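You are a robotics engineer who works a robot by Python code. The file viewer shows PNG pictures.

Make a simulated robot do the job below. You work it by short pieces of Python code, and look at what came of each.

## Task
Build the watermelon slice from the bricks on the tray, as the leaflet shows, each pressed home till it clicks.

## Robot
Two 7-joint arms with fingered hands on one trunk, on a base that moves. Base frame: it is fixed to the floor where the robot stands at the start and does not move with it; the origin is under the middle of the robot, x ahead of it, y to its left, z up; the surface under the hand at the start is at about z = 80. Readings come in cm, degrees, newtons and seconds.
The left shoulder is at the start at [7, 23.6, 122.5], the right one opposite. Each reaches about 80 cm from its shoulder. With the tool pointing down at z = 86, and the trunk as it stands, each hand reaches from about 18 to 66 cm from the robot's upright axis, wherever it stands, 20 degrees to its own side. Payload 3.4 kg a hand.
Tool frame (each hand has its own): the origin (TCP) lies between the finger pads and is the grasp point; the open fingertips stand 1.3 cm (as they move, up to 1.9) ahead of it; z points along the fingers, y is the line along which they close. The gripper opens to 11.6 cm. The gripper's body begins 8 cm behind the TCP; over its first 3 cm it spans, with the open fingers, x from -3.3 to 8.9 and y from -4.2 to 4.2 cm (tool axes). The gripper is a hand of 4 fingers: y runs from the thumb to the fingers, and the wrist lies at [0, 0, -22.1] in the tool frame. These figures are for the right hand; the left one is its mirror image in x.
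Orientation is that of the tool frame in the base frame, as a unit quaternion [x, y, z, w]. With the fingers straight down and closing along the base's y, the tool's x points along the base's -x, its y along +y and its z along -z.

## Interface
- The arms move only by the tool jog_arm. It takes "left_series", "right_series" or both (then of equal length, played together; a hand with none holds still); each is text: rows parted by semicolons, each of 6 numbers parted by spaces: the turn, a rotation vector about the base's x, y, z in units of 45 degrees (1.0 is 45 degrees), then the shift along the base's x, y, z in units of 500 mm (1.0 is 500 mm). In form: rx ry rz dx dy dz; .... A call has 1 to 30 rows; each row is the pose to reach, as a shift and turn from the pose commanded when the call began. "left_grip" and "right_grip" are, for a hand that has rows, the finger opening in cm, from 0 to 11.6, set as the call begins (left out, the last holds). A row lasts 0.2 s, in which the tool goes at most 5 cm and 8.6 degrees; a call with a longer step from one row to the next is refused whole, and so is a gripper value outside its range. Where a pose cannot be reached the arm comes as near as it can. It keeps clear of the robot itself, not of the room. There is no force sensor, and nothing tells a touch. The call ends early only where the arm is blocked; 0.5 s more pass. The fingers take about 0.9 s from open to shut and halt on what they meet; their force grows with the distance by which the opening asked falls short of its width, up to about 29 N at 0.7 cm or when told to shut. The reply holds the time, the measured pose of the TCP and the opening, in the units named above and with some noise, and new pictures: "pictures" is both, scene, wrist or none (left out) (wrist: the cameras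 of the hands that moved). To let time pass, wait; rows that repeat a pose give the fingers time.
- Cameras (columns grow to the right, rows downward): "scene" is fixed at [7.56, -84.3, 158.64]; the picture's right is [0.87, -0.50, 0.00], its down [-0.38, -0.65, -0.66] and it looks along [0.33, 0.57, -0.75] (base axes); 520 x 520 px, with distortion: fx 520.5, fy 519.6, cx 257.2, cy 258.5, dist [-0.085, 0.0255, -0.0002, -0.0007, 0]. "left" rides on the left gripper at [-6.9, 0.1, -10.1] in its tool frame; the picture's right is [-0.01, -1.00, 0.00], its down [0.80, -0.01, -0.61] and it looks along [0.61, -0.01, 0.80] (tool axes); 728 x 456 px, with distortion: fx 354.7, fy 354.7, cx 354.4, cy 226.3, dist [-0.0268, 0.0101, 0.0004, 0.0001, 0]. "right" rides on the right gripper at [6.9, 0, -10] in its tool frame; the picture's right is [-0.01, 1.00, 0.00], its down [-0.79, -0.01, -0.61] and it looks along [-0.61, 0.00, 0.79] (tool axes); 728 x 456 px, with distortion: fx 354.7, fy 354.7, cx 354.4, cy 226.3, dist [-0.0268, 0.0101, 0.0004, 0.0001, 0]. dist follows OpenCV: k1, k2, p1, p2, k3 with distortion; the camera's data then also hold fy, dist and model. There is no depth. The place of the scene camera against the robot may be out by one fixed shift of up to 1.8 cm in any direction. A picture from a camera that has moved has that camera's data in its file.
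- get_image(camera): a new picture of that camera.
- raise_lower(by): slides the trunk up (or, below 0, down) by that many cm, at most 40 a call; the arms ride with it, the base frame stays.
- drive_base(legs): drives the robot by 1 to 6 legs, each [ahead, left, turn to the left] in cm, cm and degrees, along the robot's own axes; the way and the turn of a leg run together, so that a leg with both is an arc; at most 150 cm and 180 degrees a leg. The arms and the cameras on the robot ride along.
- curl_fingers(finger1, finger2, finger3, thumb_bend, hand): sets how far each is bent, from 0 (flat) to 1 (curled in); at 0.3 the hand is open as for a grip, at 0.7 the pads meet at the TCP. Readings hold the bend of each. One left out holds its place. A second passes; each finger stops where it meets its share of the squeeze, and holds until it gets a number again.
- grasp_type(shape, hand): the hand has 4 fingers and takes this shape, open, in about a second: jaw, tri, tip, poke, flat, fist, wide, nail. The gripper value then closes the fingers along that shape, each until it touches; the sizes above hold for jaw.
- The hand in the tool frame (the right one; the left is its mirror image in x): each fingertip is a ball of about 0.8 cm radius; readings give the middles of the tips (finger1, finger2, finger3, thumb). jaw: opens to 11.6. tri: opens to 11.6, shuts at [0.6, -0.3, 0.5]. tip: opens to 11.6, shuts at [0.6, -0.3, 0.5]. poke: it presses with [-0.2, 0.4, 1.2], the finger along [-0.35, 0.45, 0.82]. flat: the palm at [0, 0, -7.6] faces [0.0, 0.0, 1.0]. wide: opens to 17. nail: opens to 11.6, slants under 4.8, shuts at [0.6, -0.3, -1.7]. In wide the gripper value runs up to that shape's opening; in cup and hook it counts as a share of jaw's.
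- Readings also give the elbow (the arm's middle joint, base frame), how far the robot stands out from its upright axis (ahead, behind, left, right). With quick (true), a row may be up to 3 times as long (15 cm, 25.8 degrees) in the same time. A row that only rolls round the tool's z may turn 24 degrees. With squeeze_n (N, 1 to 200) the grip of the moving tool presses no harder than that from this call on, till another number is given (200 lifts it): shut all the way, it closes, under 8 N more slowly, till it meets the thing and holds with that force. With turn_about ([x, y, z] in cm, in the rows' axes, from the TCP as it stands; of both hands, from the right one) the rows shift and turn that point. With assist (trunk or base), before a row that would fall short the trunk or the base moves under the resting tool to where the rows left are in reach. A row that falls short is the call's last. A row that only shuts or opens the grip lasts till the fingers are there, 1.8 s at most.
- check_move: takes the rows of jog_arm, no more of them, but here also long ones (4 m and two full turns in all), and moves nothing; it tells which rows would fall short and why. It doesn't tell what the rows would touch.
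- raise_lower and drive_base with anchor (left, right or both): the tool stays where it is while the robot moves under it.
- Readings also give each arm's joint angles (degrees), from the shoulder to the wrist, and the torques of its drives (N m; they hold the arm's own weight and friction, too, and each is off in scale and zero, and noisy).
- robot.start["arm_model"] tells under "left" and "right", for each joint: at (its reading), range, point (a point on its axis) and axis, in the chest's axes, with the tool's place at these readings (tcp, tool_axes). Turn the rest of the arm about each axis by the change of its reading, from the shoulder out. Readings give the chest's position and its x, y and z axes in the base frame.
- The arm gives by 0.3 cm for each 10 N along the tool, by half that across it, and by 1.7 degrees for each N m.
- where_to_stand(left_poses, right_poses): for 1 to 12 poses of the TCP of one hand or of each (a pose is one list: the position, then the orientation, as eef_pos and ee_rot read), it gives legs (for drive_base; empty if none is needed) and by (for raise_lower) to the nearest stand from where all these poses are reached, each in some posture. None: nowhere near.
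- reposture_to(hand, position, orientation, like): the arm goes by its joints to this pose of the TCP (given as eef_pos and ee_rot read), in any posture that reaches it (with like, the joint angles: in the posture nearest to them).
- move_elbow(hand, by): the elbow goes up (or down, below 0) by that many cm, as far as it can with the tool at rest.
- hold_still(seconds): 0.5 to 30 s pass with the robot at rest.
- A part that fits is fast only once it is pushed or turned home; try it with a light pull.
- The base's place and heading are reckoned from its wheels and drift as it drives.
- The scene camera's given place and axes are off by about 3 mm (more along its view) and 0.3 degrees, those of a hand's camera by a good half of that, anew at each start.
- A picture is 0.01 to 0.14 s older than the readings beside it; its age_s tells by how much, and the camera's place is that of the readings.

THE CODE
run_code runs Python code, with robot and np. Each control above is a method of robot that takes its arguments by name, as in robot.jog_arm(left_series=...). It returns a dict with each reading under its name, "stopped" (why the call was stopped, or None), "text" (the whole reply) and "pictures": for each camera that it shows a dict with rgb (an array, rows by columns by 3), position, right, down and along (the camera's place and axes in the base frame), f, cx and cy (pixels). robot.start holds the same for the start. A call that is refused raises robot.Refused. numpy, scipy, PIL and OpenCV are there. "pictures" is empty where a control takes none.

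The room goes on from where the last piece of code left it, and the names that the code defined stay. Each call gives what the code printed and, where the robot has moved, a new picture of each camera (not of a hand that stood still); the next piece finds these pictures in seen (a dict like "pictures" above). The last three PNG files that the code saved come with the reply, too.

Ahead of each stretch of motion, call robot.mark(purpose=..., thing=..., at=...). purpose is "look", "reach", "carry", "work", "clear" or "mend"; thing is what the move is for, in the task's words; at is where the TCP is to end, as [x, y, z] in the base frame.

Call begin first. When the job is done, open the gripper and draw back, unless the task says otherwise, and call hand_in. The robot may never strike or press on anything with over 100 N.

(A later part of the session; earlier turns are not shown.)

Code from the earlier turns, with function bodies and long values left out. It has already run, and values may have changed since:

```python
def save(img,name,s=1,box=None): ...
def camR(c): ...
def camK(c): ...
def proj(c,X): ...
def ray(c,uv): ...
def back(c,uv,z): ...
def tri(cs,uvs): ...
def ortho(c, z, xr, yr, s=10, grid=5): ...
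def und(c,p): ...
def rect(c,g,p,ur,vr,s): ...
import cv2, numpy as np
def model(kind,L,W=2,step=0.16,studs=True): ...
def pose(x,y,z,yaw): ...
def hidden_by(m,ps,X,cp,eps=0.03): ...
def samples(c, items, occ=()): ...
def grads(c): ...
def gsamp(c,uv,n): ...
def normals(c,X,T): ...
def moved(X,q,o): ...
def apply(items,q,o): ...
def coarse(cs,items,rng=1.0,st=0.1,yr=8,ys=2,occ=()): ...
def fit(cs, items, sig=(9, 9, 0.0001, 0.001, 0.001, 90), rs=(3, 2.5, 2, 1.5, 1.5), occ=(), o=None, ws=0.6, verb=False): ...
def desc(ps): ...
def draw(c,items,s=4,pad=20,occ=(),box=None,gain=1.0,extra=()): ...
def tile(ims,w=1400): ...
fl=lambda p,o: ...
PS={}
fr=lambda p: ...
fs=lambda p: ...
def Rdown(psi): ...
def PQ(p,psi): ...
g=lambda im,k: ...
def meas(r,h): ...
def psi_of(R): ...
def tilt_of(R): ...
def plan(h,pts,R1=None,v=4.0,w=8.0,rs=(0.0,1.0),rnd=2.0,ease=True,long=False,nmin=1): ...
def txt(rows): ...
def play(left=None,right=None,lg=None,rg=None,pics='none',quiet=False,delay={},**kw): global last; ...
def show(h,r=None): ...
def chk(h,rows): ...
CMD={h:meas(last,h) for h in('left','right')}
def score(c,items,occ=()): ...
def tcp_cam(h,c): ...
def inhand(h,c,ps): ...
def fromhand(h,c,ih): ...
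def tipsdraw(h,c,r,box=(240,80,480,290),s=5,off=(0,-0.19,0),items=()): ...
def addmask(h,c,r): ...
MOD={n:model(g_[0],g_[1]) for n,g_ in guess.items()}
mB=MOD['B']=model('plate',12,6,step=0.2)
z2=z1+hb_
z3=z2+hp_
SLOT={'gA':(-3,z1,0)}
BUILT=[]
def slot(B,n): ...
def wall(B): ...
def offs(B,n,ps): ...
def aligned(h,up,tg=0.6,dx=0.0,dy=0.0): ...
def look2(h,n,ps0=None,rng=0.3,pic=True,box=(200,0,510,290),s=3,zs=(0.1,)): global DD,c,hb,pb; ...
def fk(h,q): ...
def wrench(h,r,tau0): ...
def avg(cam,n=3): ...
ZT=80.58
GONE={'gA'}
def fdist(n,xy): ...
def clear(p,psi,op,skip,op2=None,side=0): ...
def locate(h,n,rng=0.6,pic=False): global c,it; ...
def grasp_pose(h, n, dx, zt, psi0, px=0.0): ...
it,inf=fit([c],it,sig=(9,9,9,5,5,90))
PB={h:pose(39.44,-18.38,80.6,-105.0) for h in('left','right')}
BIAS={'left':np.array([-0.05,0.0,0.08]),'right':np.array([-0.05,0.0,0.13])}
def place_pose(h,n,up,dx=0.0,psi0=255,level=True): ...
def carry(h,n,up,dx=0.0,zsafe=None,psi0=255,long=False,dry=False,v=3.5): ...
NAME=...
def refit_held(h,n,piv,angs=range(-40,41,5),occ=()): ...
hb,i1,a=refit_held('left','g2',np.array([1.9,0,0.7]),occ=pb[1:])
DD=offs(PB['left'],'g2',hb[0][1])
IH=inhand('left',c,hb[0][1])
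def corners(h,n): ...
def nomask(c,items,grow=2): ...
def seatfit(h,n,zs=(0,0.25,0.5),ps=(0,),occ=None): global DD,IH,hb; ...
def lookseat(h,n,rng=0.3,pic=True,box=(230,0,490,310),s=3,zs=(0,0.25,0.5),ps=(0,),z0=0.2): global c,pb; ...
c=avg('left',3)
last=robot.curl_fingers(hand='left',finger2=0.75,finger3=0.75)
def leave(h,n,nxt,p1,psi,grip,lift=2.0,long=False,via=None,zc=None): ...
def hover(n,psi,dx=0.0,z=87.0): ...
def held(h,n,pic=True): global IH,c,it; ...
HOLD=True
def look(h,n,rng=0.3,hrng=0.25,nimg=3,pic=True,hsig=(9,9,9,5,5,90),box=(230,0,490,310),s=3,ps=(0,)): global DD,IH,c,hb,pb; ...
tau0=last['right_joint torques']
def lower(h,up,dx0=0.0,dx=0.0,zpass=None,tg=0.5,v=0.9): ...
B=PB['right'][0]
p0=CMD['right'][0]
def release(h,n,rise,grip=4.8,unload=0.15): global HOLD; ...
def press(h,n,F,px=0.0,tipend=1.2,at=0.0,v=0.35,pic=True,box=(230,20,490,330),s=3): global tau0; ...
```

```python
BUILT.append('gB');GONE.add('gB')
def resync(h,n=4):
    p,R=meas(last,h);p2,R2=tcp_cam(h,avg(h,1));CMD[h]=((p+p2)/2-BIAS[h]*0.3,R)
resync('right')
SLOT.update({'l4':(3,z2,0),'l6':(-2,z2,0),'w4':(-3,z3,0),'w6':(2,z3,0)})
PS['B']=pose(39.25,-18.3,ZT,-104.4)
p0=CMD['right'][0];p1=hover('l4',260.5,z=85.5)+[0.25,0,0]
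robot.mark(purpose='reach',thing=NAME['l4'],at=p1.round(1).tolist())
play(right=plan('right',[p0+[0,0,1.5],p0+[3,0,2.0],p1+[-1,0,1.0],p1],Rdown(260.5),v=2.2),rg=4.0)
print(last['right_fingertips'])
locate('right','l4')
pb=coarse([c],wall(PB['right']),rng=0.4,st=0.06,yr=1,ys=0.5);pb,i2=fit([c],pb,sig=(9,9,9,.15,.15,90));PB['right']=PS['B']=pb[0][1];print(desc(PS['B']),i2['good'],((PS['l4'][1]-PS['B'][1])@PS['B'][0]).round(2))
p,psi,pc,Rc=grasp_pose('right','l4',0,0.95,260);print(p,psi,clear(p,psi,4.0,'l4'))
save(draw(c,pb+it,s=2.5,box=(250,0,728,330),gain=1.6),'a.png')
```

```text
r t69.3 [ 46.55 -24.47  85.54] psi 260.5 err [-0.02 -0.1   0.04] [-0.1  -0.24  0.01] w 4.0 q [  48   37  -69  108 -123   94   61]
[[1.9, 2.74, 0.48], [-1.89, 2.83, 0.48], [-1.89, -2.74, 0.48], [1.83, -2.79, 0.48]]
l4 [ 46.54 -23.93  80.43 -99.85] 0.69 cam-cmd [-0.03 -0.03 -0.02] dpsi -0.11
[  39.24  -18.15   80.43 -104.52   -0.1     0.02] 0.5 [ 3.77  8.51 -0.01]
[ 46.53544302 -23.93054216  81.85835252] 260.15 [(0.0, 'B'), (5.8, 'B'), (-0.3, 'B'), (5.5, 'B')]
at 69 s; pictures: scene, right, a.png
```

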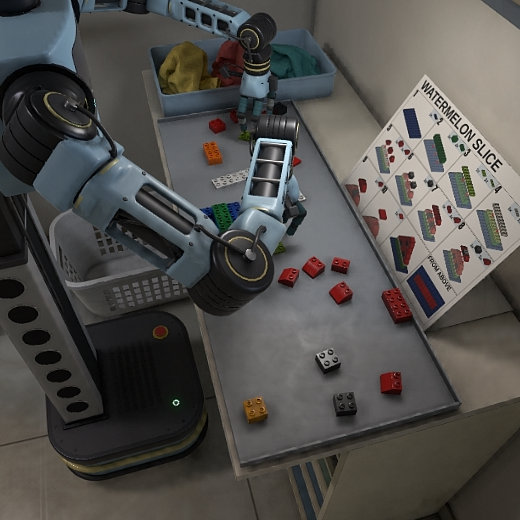

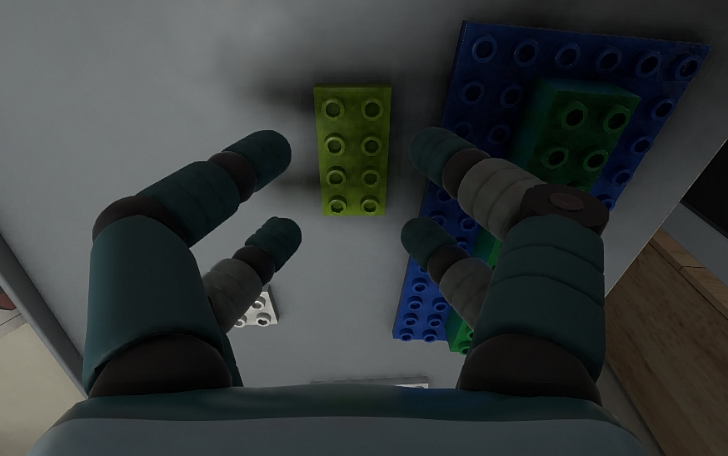

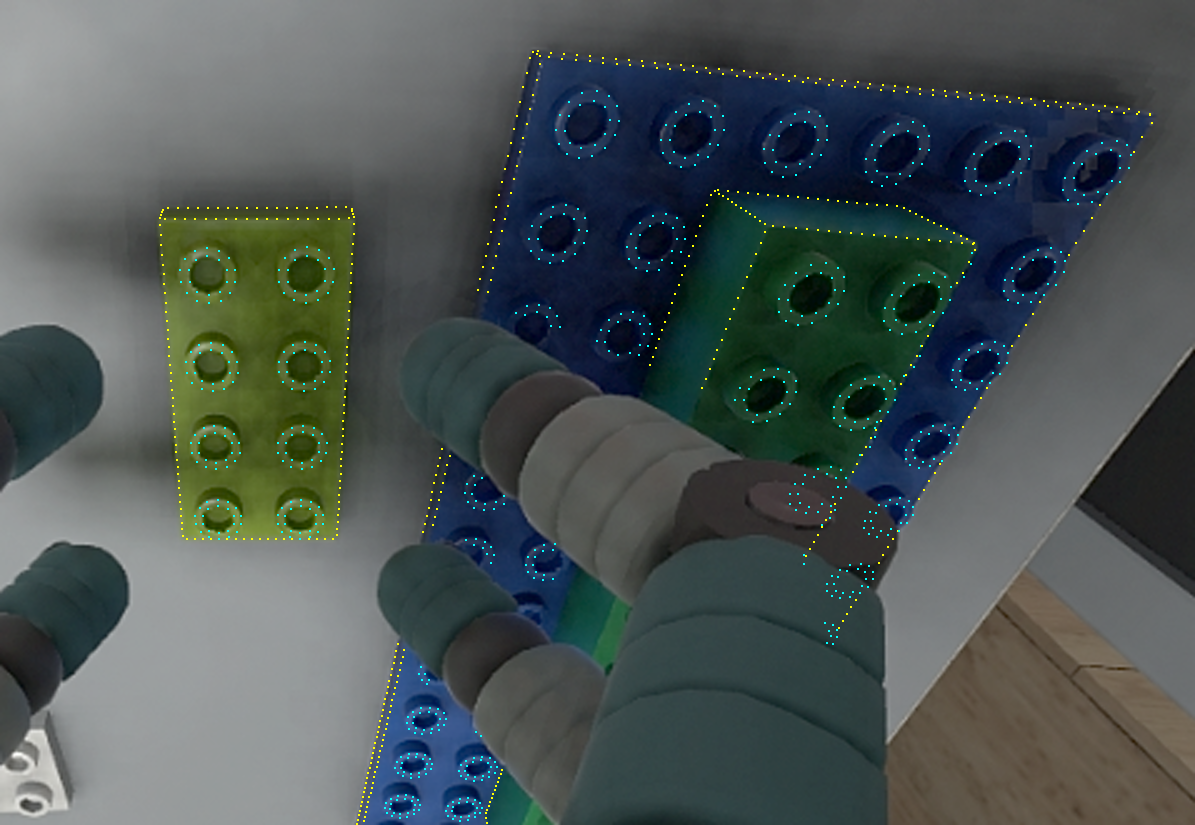

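```python
pc=pc-0.22*Rc[:,1];tau1=last['right_joint torques']
play(right=plan('right',[pc+[0,0,2.0],pc],Rc,v=1.8,rs=(0,0.5)));print(wrench('right',last,tau1))
tau0=tau1
play(right=np.zeros((1,6)),rg=2.3)
held('right','l4')
```

```text
r t70.2 [ 46.62 -24.01  82.15] psi 260.5 err [-0.16 -0.07  0.27] [-0.24 -0.33  0.25] w 4.06 q [  46   35  -72  104 -126   90   60]
(array([-0.7, -0.9,  5.8]), array([ 0.16, -0.14, -0.04]))
r t72.1 [ 46.78 -23.98  82.43] psi 260.3 err [-0.   -0.04  0.55] [-0.34 -0.56  0.08] w 1.93 q [  46   35  -71  104 -126   90   60]
 held [ 46.6  -23.86  80.43 -99.72   0.17  -0.33] 0.57 in tool [-0.15  0.06  1.95] tips [[1.92, 1.36, 0.26], [-1.92, 1.0, 0.2], [-1.93, -1.0, 0.26], [1.85, -1.67, 0.39]] F [-2.2 -0.7 15.1]
at 72 s; pictures: scene, right, a.png
```

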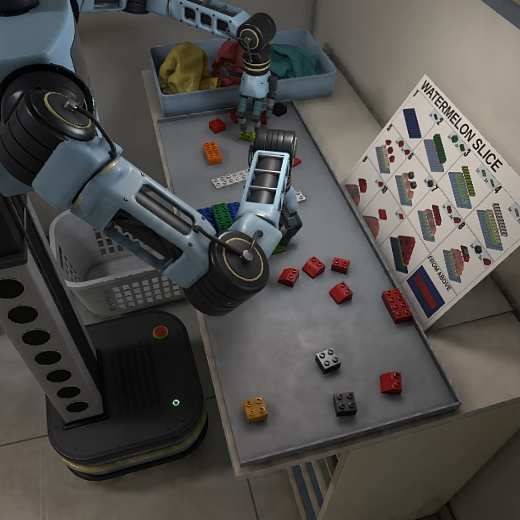

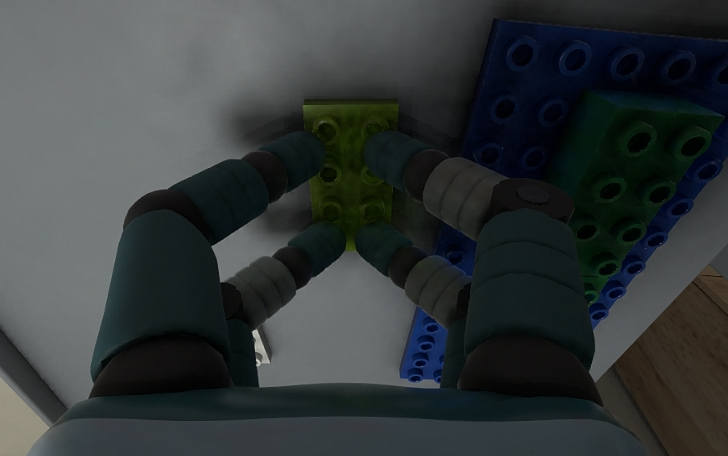

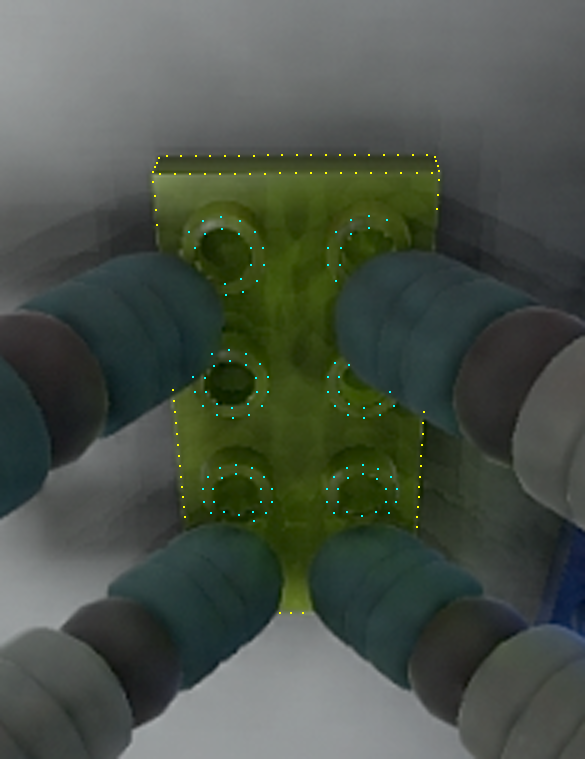

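```python
save(tipsdraw('right',c,last,box=(250,80,460,290),s=4,off=(0,0,0)),'b.png')
robot.mark(purpose='carry',thing=NAME['l4'],at=(CMD['right'][0]+[0,0,1.3]).round(1).tolist())
play(right=plan('right',[CMD['right'][0]+[0,0,1.3]],v=0.35,ease=False))
c=avg('right',3);addmask('right',c,last)
for z in(0,0.4,0.8):
    it=coarse([c],[(MOD['l4'],(PS['l4'][0],PS['l4'][1]+[0,0,z]))],rng=0.4,st=0.07,yr=4,ys=1);it,inf=fit([c],it,sig=(9,9,9,5,5,90));print(desc(it[0][1]),inf['good'],inhand('right',c,it[0][1])[1].round(2))
print(last['right_fingertips'],last['right_bend'],wrench('right',last,tau1))
save(tipsdraw('right',c,last,box=(250,80,460,290),s=4,off=(0,0,0)),'a.png')
```

```text
r t74.0 [ 46.7  -24.14  83.33] psi 260.3 err [-0.08 -0.2   0.15] [-0.   -0.43  0.08] w 2.39 q [  47   36  -71  105 -125   91   60]
[ 46.57 -23.9   80.51 -99.83   0.05   0.14] 0.6 [-0.17  0.1   2.78]
[ 46.54 -24.07  80.66 -99.9    1.82   0.7 ] 0.39 [0.   0.1  2.63]
[  46.47  -24.22   80.97 -100.02   -0.89   -0.42] 0.34 [0.17 0.15 2.32]
[[1.89, 1.95, 0.49], [-1.98, 1.88, 0.45], [-1.93, -1.86, 0.44], [1.82, -1.96, 0.46]] [0.62, 0.63, 0.63, 0.62] (array([ 0.4, -0.3,  0. ]), array([ 0.07,  0.07, -0.  ]))
at 74 s; pictures: scene, right, b.png, a.png
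```

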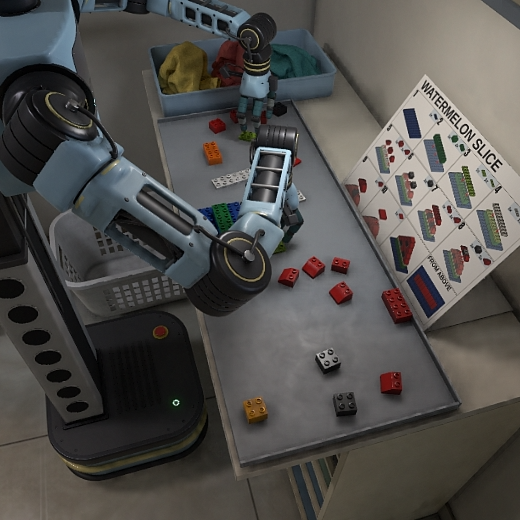

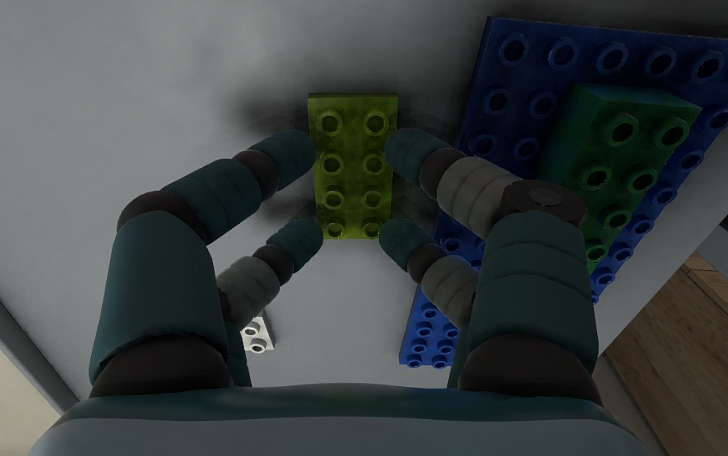

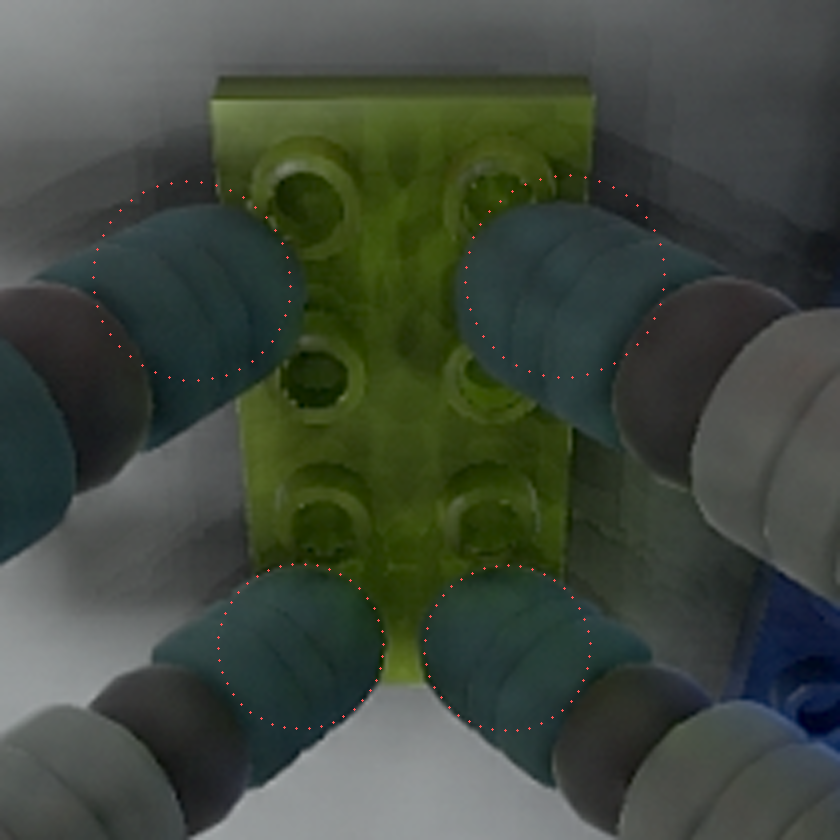

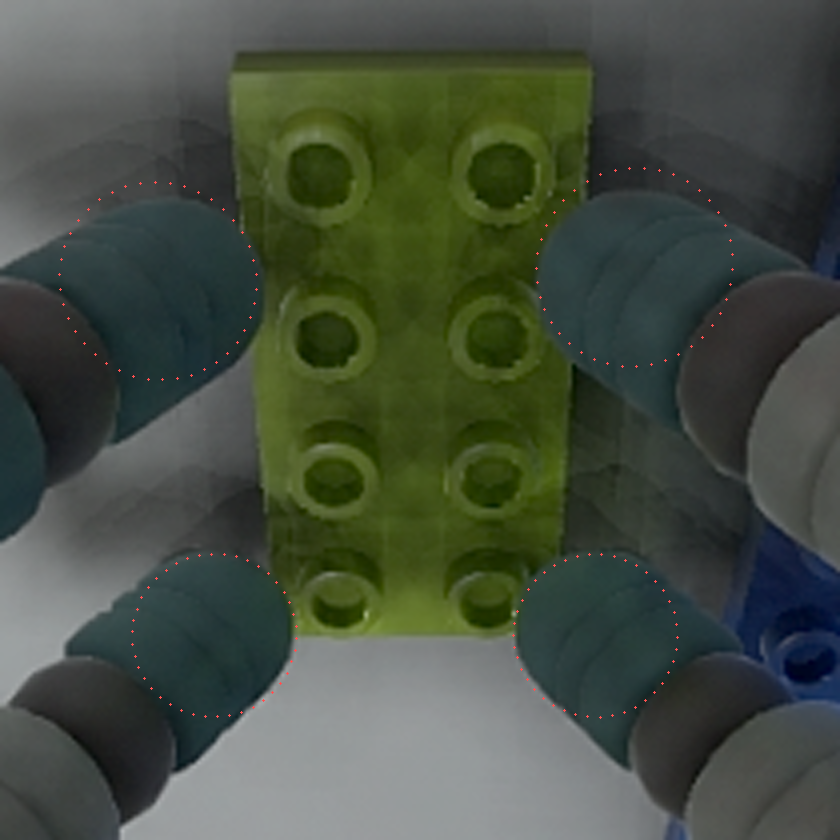

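```python
robot.mark(purpose='mend',thing=NAME['l4'],at=(CMD['right'][0]+[0,0,2.8]).round(1).tolist())
play(right=plan('right',[CMD['right'][0]+[0,0,2.8]],v=1.5),quiet=True)
last=robot.grasp_type(shape='nail',hand='right');print(last['right_fingertips'],last['time_s'])
play(right=np.zeros((1,6)),rg=4.2,squeeze_n=5);print(last['right_fingertips'],last['right_bend'])
c=avg('right',3)
save(tipsdraw('right',c,last,box=(130,60,590,400),s=2.5,off=(0,0,0)),'a.png')
s=avg('scene',6);save(g(s['rgb'],1.5),'b.png',8,(230,170,330,270))
```

```text
[[1.95, 6.3, 0.5], [-1.91, 6.29, 0.52], [-1.96, -6.29, 0.54], [1.78, -6.51, 0.54]] 76.0
r t78.2 [ 46.71 -24.08  86.1 ] psi 260.5 err [-0.07 -0.14  0.12] [ 0.01 -0.27  0.25] w 4.3 q [  48   36  -69  108 -123   94   61]
[[1.96, 2.65, -1.56], [-1.91, 2.71, -1.43], [-1.96, -2.67, -1.6], [1.88, -2.69, -1.48]] [0.59, 0.59, 0.6, 0.48]
at 78 s; pictures: scene, right, a.png, b.png
```

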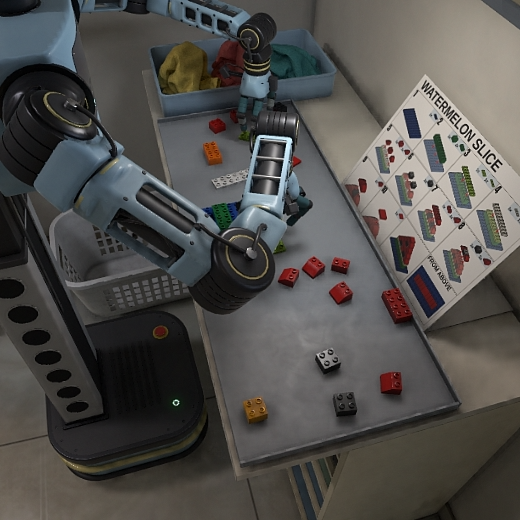

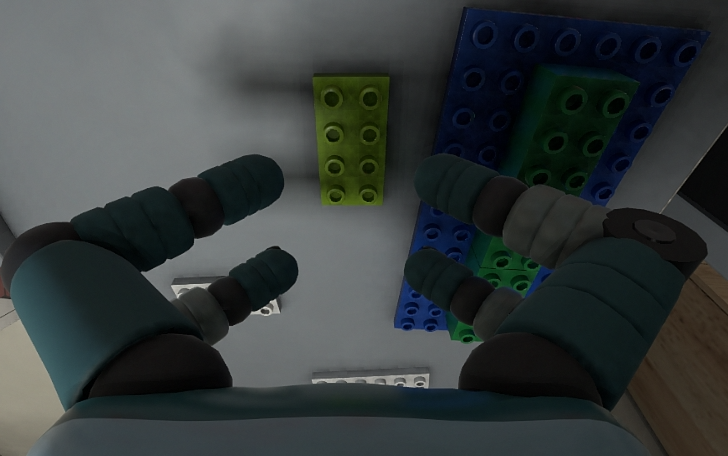

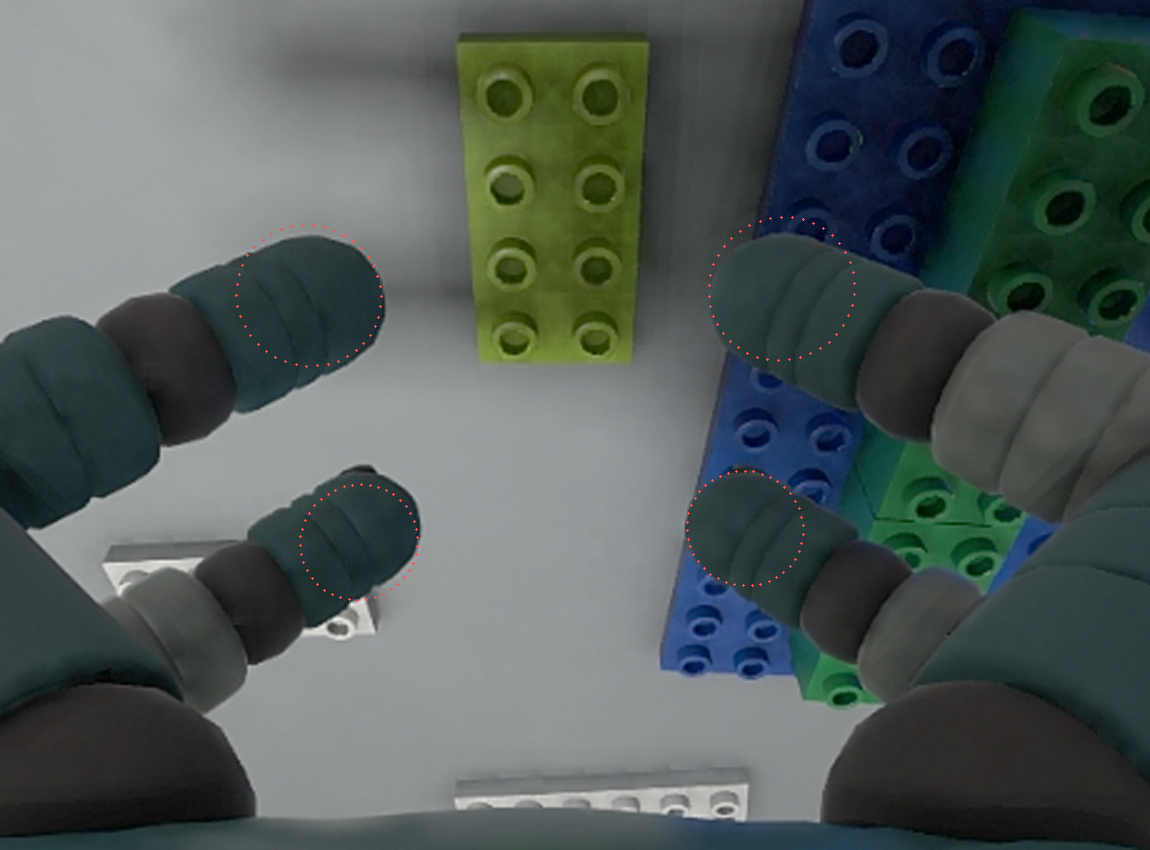

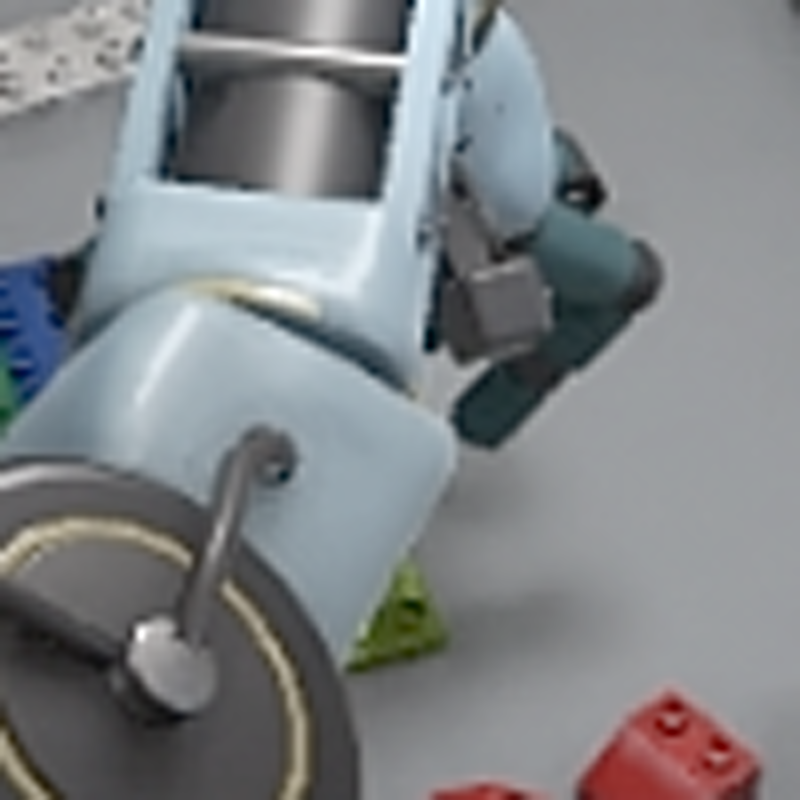

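```python
locate('right','l4');pt,Rt=tcp_cam('right',c);print(inhand('right',c,PS['l4'])[1])
tgt=PS['l4'][1]+[0,0,-0.55]-0.3*Rt[:,1];pc=CMD['right'][0]+tgt-pt
tau0=last['right_joint torques']
robot.mark(purpose='reach',thing=NAME['l4'],at=tgt.round(1).tolist())
play(right=plan('right',[pc+[0,0,3],pc],v=1.6));print(wrench('right',last,tau0),last['right_fingertips'])
c=avg('right',3);addmask('right',c,last);it=coarse([c],[(MOD['l4'],PS['l4'])],rng=0.4,st=0.07,yr=4,ys=1);it,inf=fit([c],it,sig=(9,9,9,5,5,90));print(inhand('right',c,it[0][1])[1],inf['good'])
save(tipsdraw('right',c,last,box=(200,60,520,340),s=3,off=(0,0,0),items=it),'a.png')
```

```text
l4 [  46.62  -23.97   80.54 -100.  ] 0.68 cam-cmd [-0.19 -0.22  0.12] dpsi 0.13
[-0.18542167  0.01833133  5.56132133]
r t79.7 [ 47.08 -23.87  80.17] psi 260.3 err [-0.03 -0.08  0.3 ] [-0.09 -0.5   0.08] w 4.21 q [  45   34  -72  100 -128   87   58]
(array([ 0.1, -1.8,  9.7]), array([0.14, 0.12, 0.03])) [[1.96, 2.65, -1.56], [-1.91, 2.71, -1.43], [-1.96, -2.67, -1.6], [1.88, -2.69, -1.48]]
[ 0.08651854  0.33775692 -0.31681962] 0.59
at 80 s; pictures: scene, right, a.png
```

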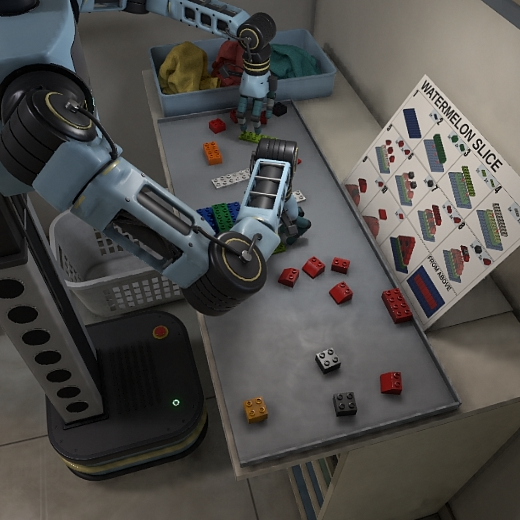

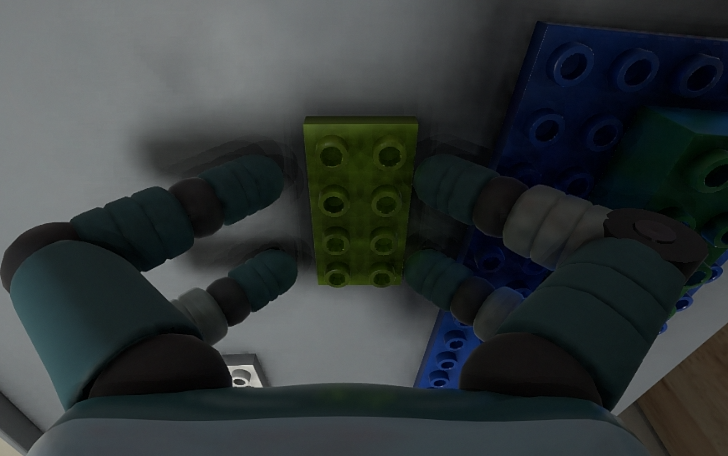

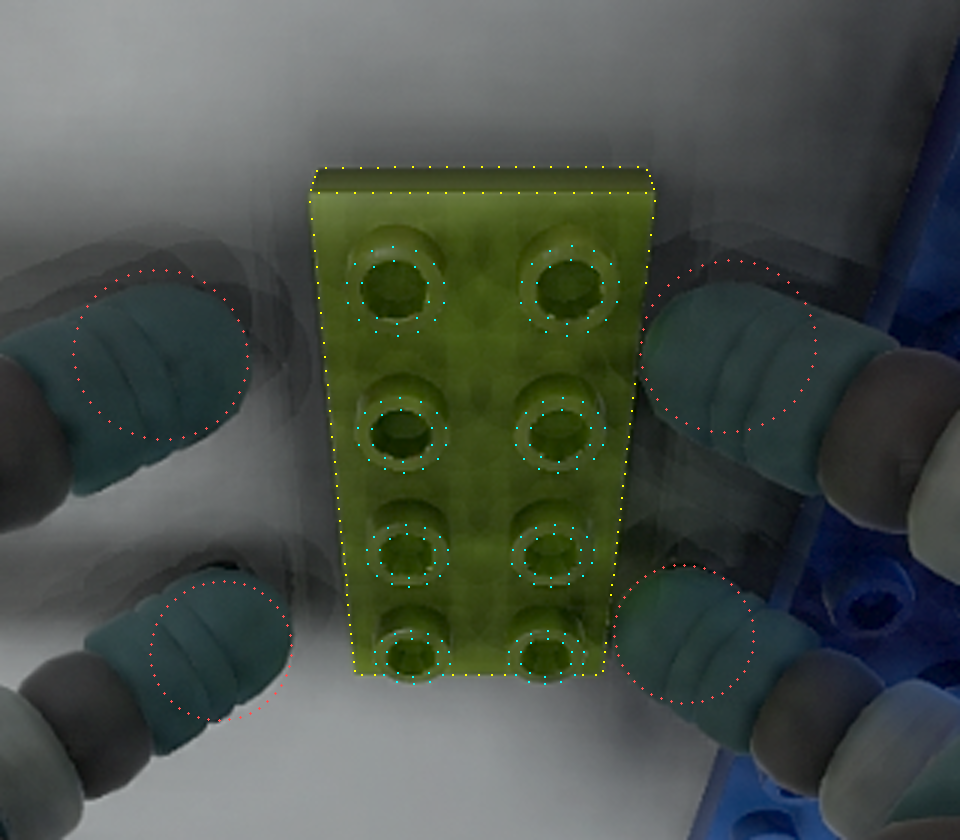

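```python
play(right=np.zeros((1,6)),rg=0,squeeze_n=5)
held('right','l4',pic=False);save(tipsdraw('right',c,last,box=(230,80,490,320),s=3,off=(0,0,0),items=it),'b.png')
```

```text
r t80.5 [ 47.17 -23.91  80.  ] psi 260.3 err [ 0.06 -0.12  0.13] [-0.   -0.43  0.08] w 2.47 q [  45   34  -73  100 -128   86   58]
 held [  46.84  -23.86   80.47 -100.27    0.1     0.37] 0.53 in tool [ 0.05  0.02 -0.48] tips [[1.94, 2.05, -1.65], [-1.91, 2.08, -1.78], [-1.87, -2.07, -1.65], [1.92, -2.03, -1.71]] F [ 0.8 -0.3  6.7]
at 80 s; pictures: scene, right, b.png
```

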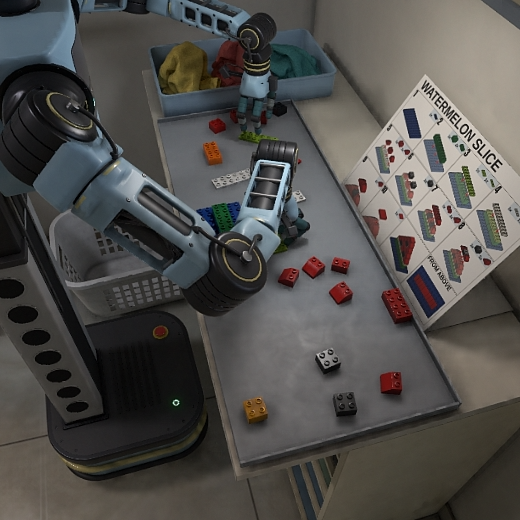

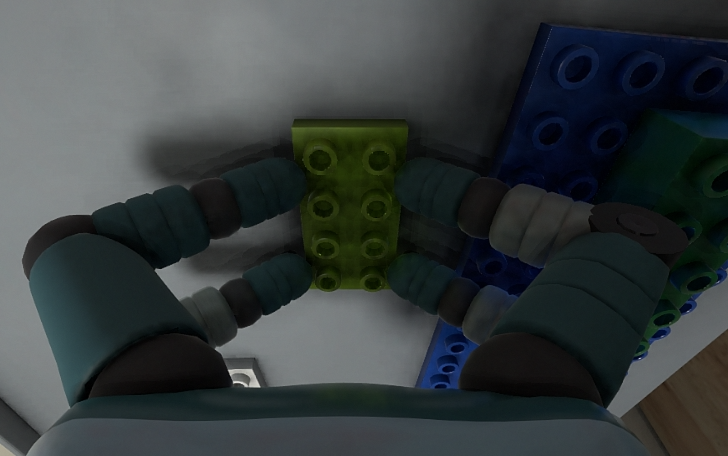

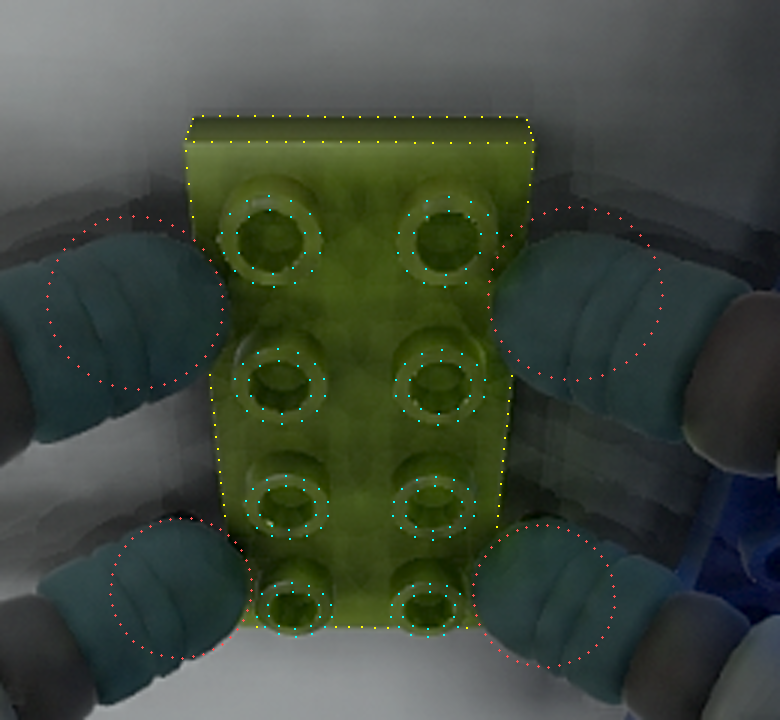

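```python
robot.mark(purpose='carry',thing=NAME['l4'],at=(CMD['right'][0]+[0,0,2.0]).round(1).tolist())
rows=np.zeros((3,6));rows[:,5]=np.array([0.5,1.2,2.0])/50;play(right=rows)
def checkheld(h,n,pic=True):
    global c,it,IH
    c=avg(h,3);addmask(h,c,last)
    it=coarse([c],[(MOD[n],fromhand(h,c,IH))],rng=0.3,st=0.06,yr=4,ys=1);it,inf=fit([c],it,sig=(9,9,9,5,5,90))
    IH=inhand(h,c,it[0][1]);print(' held',desc(it[0][1]),inf['good'],'in tool',IH[1].round(2),'tips',last[h+'_fingertips'])
    if pic: save(draw(c,it,s=3,gain=1.5,pad=50),'a.png')
checkheld('right','l4')
```

```text
r t81.8 [ 47.1  -23.94  81.83] psi 260.3 err [-0.01 -0.15 -0.04] [-0.   -0.43  0.08] w 1.64 q [  46   34  -72  103 -126   89   59]
 held [  46.89  -24.12   82.28 -100.05    0.52    1.53] 0.26 in tool [ 0.26  0.01 -0.39] tips [[1.87, 1.66, -1.65], [-1.95, 1.73, -1.68], [-1.96, -1.58, -1.73], [1.91, -1.66, -1.59]]
at 82 s; pictures: scene, right, a.png
```

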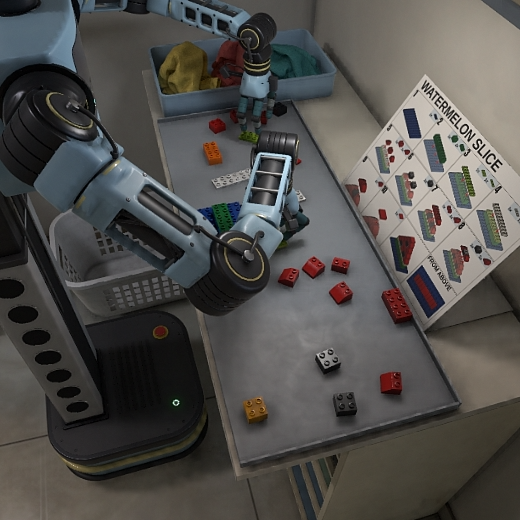

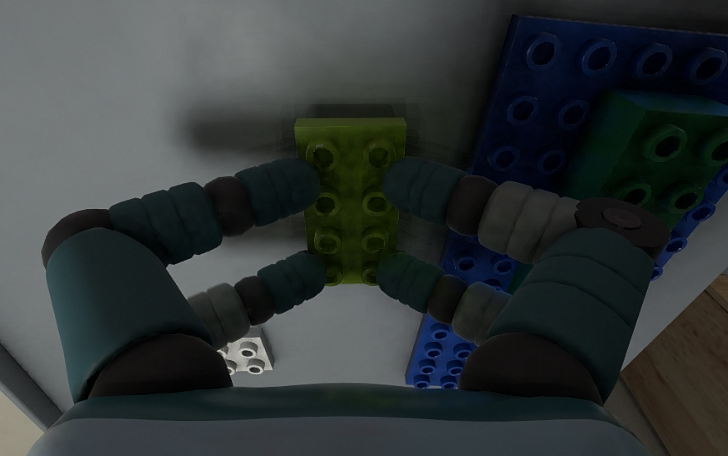

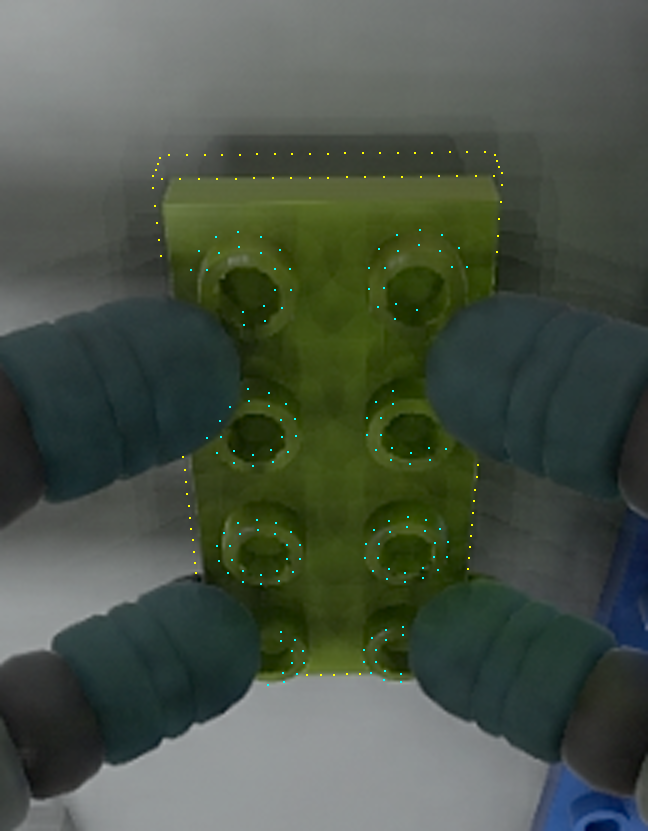

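```python
def fitheld(h,n,dzs=(0,0.25,0.5,-0.25),ps=(0,),occ=(),hrng=0.15,hsig=(9,9,9,5,5,90)):
    global IH,hb
    b0=[(MOD[n],fromhand(h,c,IH))];res=[];Rt=tcp_cam(h,c)[1];cm=nomask(c,b0,1) if MOD[n]['H']>1 else c
    for a in ps:
        for dz in dzs:
            b=apply(b0,np.r_[0,0,-dz,np.radians(a)*Rt[:,1]],b0[0][1][1]+[0,0,MOD[n]['H']*0.7])
            b=coarse([cm],b,rng=hrng,st=0.05,yr=2,ys=1,occ=occ);b,i1=fit([cm],b,sig=hsig,occ=occ);res.append((i1['good'],b,i1))
    res.sort(key=lambda r:-r[0]);_,hb,i1=res[0];IH=inhand(h,c,hb[0][1]);return i1
IH=(IH[0],np.array([0.05,0.02,-0.45]))
i1=fitheld('right','l4');print(i1,IH[1],desc(hb[0][1]))
save(tipsdraw('right',c,last,box=(250,90,460,310),s=5,off=(0,0,0),items=hb),'a.png')
```

```text
{'n': 231, 'good': 0.54, 'rms': 0.33, 'sd': array([0.009, 0.016, 0.022, 0.31 , 0.536, 0.167]), 'q': array([ 0.039,  0.127, -0.377, -0.32 ,  1.099,  0.145])} [-0.07275579  0.05241364 -0.07333351] [ 46.9  -23.78  81.97 -99.91   0.01   0.5 ]
at 82 s; pictures: a.png
```

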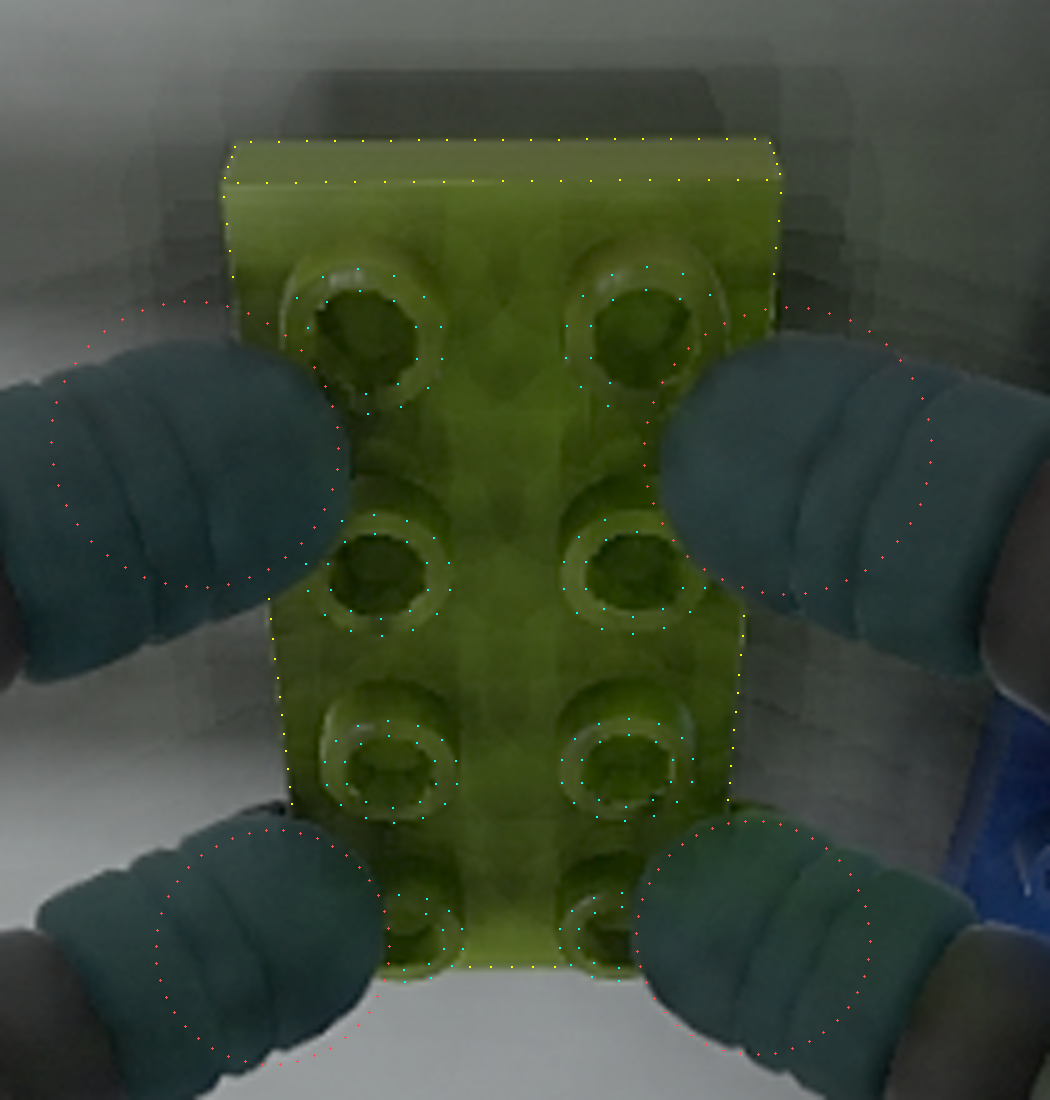

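```python
def addmask(h,c,r):
    pt,Rt=tcp_cam(h,c);M=np.zeros(c['rgb'].shape[:2],np.uint8);M[380 if h=='right' else 420:]=1
    for i,f in enumerate(r[h+'_fingertips']):
        f=np.array(f);sg=1 if i<2 else -1;x=np.sign(f[0])*1.9;ay=f[1]*sg
        kn=np.array([x,sg*(5.0+0.62*ay),-4.45]) if f[2]<-0.8 else np.array([x,sg*(4.2+0.28*(ay-1.8)),-2.6])
        ch=[(f,0.9),(kn,1.1),(np.array([x,sg*3.0,-7.0]),1.2)]
        for (a,ra),(b,rb) in zip(ch[:-1],ch[1:]):
            for s in np.linspace(0,1,14):
                X=pt+Rt@(a+(b-a)*s);z=(X-c['position'])@c['along'];u=proj(c,X)
                if z>1: cv2.circle(M,(int(u[0]),int(u[1])),int((ra+(rb-ra)*s)*c['f']/z),1,-1)
    c['mask']=M>0;return c
def look(h,n,rng=0.3,pic=True,box=(230,0,490,330),s=3,ps=(0,),dzs=(0,0.2,-0.2)):
    global c,pb,DD
    c=avg(h,3);addmask(h,c,last)
    oc=[(MOD[n],fromhand(h,c,IH))]
    pb=coarse([c],wall(PB[h]),rng=rng,st=0.06,yr=1,ys=0.5,occ=oc)
    pb,i2=fit([c],pb,sig=(9,9,9,.15,.15,90),occ=oc,o=slot(PB[h],n)[1]);PB[h]=pb[0][1]
    i1=fitheld(h,n,dzs=dzs,ps=ps,occ=pb[1:]);DD=offs(PB[h],n,hb[0][1])
    print(' held',IH[1].round(2),i1['good'],i1['n'],'| plate',desc(PB[h]),i2['good'],'| OFF',DD[0].round(2),'rot',DD[1].round(1),'| cam-cmd',(tcp_cam(h,c)[0]-CMD[h][0]).round(2))
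    if pic: save(draw(c,pb+hb,s=s,box=box,gain=1.7),'a.png')
PB['right']=pose(39.28,-18.24,80.56,-104.45)
p1,R=place_pose('right','l4',0.95);p0=CMD['right'][0]
robot.mark(purpose='carry',thing=NAME['l4'],at=p1.round(1).tolist())
play(right=plan('right',[np.r_[p0[:2],p1[2]+0.7],p1+[0,0,0.7],p1],R,v=1.8,rnd=1.5))
tau0=last['right_joint torques'];HOLD=True
look('right','l4');print(last['right_fingertips'])
```

```text
r t83.8 [ 38.08 -23.2   83.85] psi 255.8 err [-0.09 -0.23 -0.02] [ 0.14 -0.18 -0.1 ] w 1.61 q [  40   44  -72  124 -130   93   75]
 held [-0.06  0.03 -0.1 ] 0.56 230 | plate [  39.04  -18.21   80.52 -104.33    0.02   -0.01] 0.43 | OFF [0.01 0.08 0.8 ] rot [ 1.1 -0.  -0.4] | cam-cmd [-0.22  0.02 -0.1 ]
[[1.87, 1.66, -1.65], [-1.95, 1.73, -1.68], [-1.96, -1.58, -1.73], [1.91, -1.66, -1.59]]
at 84 s; pictures: scene, right, a.png
```

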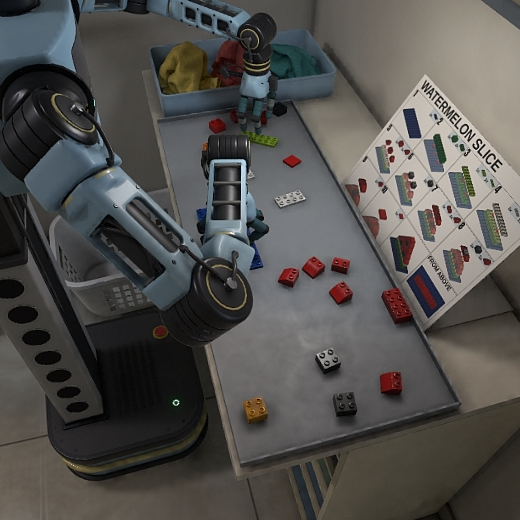

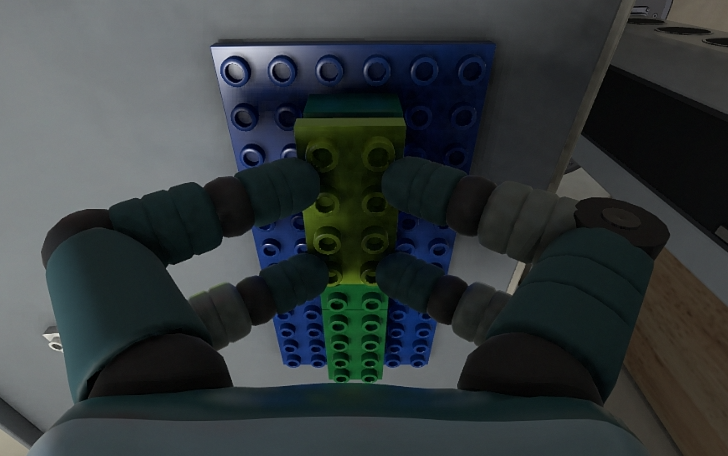

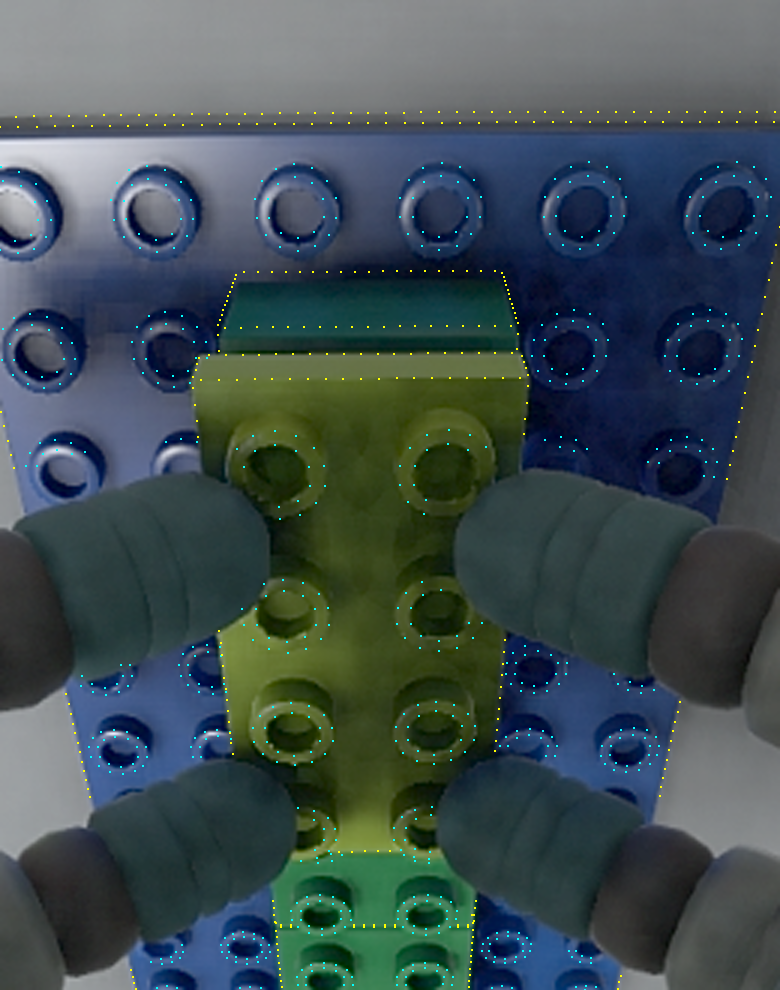

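```python
def fitwall(h,n,ocf,skip=None,rng=0.3):
    global pb
    W=lambda B:[(mB,B)]+[(MOD[k],slot(B,k)) for k in BUILT if k!=skip]
    res=[]
    for dz in(0,0.17,-0.17):
        B=(PB[h][0],PB[h][1]+[0,0,dz])
        b=coarse([c],W(B),rng=rng,st=0.06,yr=0.5,ys=0.5,occ=ocf(B))
        b,i2=fit([c],b,sig=(9,9,9,.25,.25,90),occ=ocf(b[0][1]),o=slot(B,n)[1],rs=(3,2.5,2,1.5,1.2),ws=0.4);res.append((i2['good'],b,i2))
    res.sort(key=lambda r:-r[0]);_,pb,i2=res[0]
    Bp=pb[0][1];i2['alt']=[(r[0],((slot(r[1][0][1],n)[1]-slot(Bp,n)[1])@Bp[0]).round(2).tolist()) for r in res[1:] if np.abs(slot(r[1][0][1],n)[1]-slot(Bp,n)[1]).max()>0.03]
    PB[h]=Bp;return i2
def flat(B): return pose(*B[1],desc(B)[3])
def look(h,n,rng=0.3,pic=True,box=(230,0,490,330),s=3,ps=(0,),dzs=(0,0.2,-0.2)):
    global c,DD
    c=avg(h,3);addmask(h,c,last);PB[h]=flat(PB[h])
    oc=[(MOD[n],fromhand(h,c,IH))]
    i2=fitwall(h,n,lambda B:oc,rng=rng)
    i1=fitheld(h,n,dzs=dzs,ps=ps,occ=pb[1:]);DD=offs(PB[h],n,hb[0][1])
    print(' held',IH[1].round(2),i1['good'],'| plate',desc(PB[h]),i2['good'],i2['alt'],'| OFF',DD[0].round(2),'rot',DD[1].round(1),'| cam-cmd',(tcp_cam(h,c)[0]-CMD[h][0]).round(2))
    if pic: save(draw(c,pb+hb,s=s,box=box,gain=1.7),'a.png')
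def lookseat(h,n,rng=0.3,pic=True,box=(230,0,490,330),s=3,zs=(0,0.25,0.5),ps=(0,),z0=0.2):
    global c
    c=avg(h,3);addmask(h,c,last);PB[h]=flat(PB[h])
    i2=fitwall(h,n,lambda B:[(MOD[n],(slot(B,n)[0],slot(B,n)[1]+[0,0,z0]))],skip=n,rng=rng)
    print(' plate',desc(PB[h]),i2['good'],i2['alt'],'cam-cmd',(tcp_cam(h,c)[0]-CMD[h][0]).round(2))
    seatfit(h,n,zs,ps);print('  in tool',IH[1].round(2))
    if pic: save(draw(c,pb+hb,s=s,box=box,gain=1.7),'a.png')
import time;t0=time.time();look('right','l4');print(time.time()-t0)
```

```text
held [-0.06  0.03 -0.1 ] 0.55 | plate [  39.07  -18.1    80.46 -104.39   -0.11    0.08] 0.44 [(0.36, [0.12, 0.01, 0.04]), (0.33, [0.13, -0.04, 0.1])] | OFF [0.12 0.1  0.84] rot [ 1.   0.1 -0.3] | cam-cmd [-0.22  0.02 -0.1 ]
4.224033355712891
at 84 s; pictures: a.png
```

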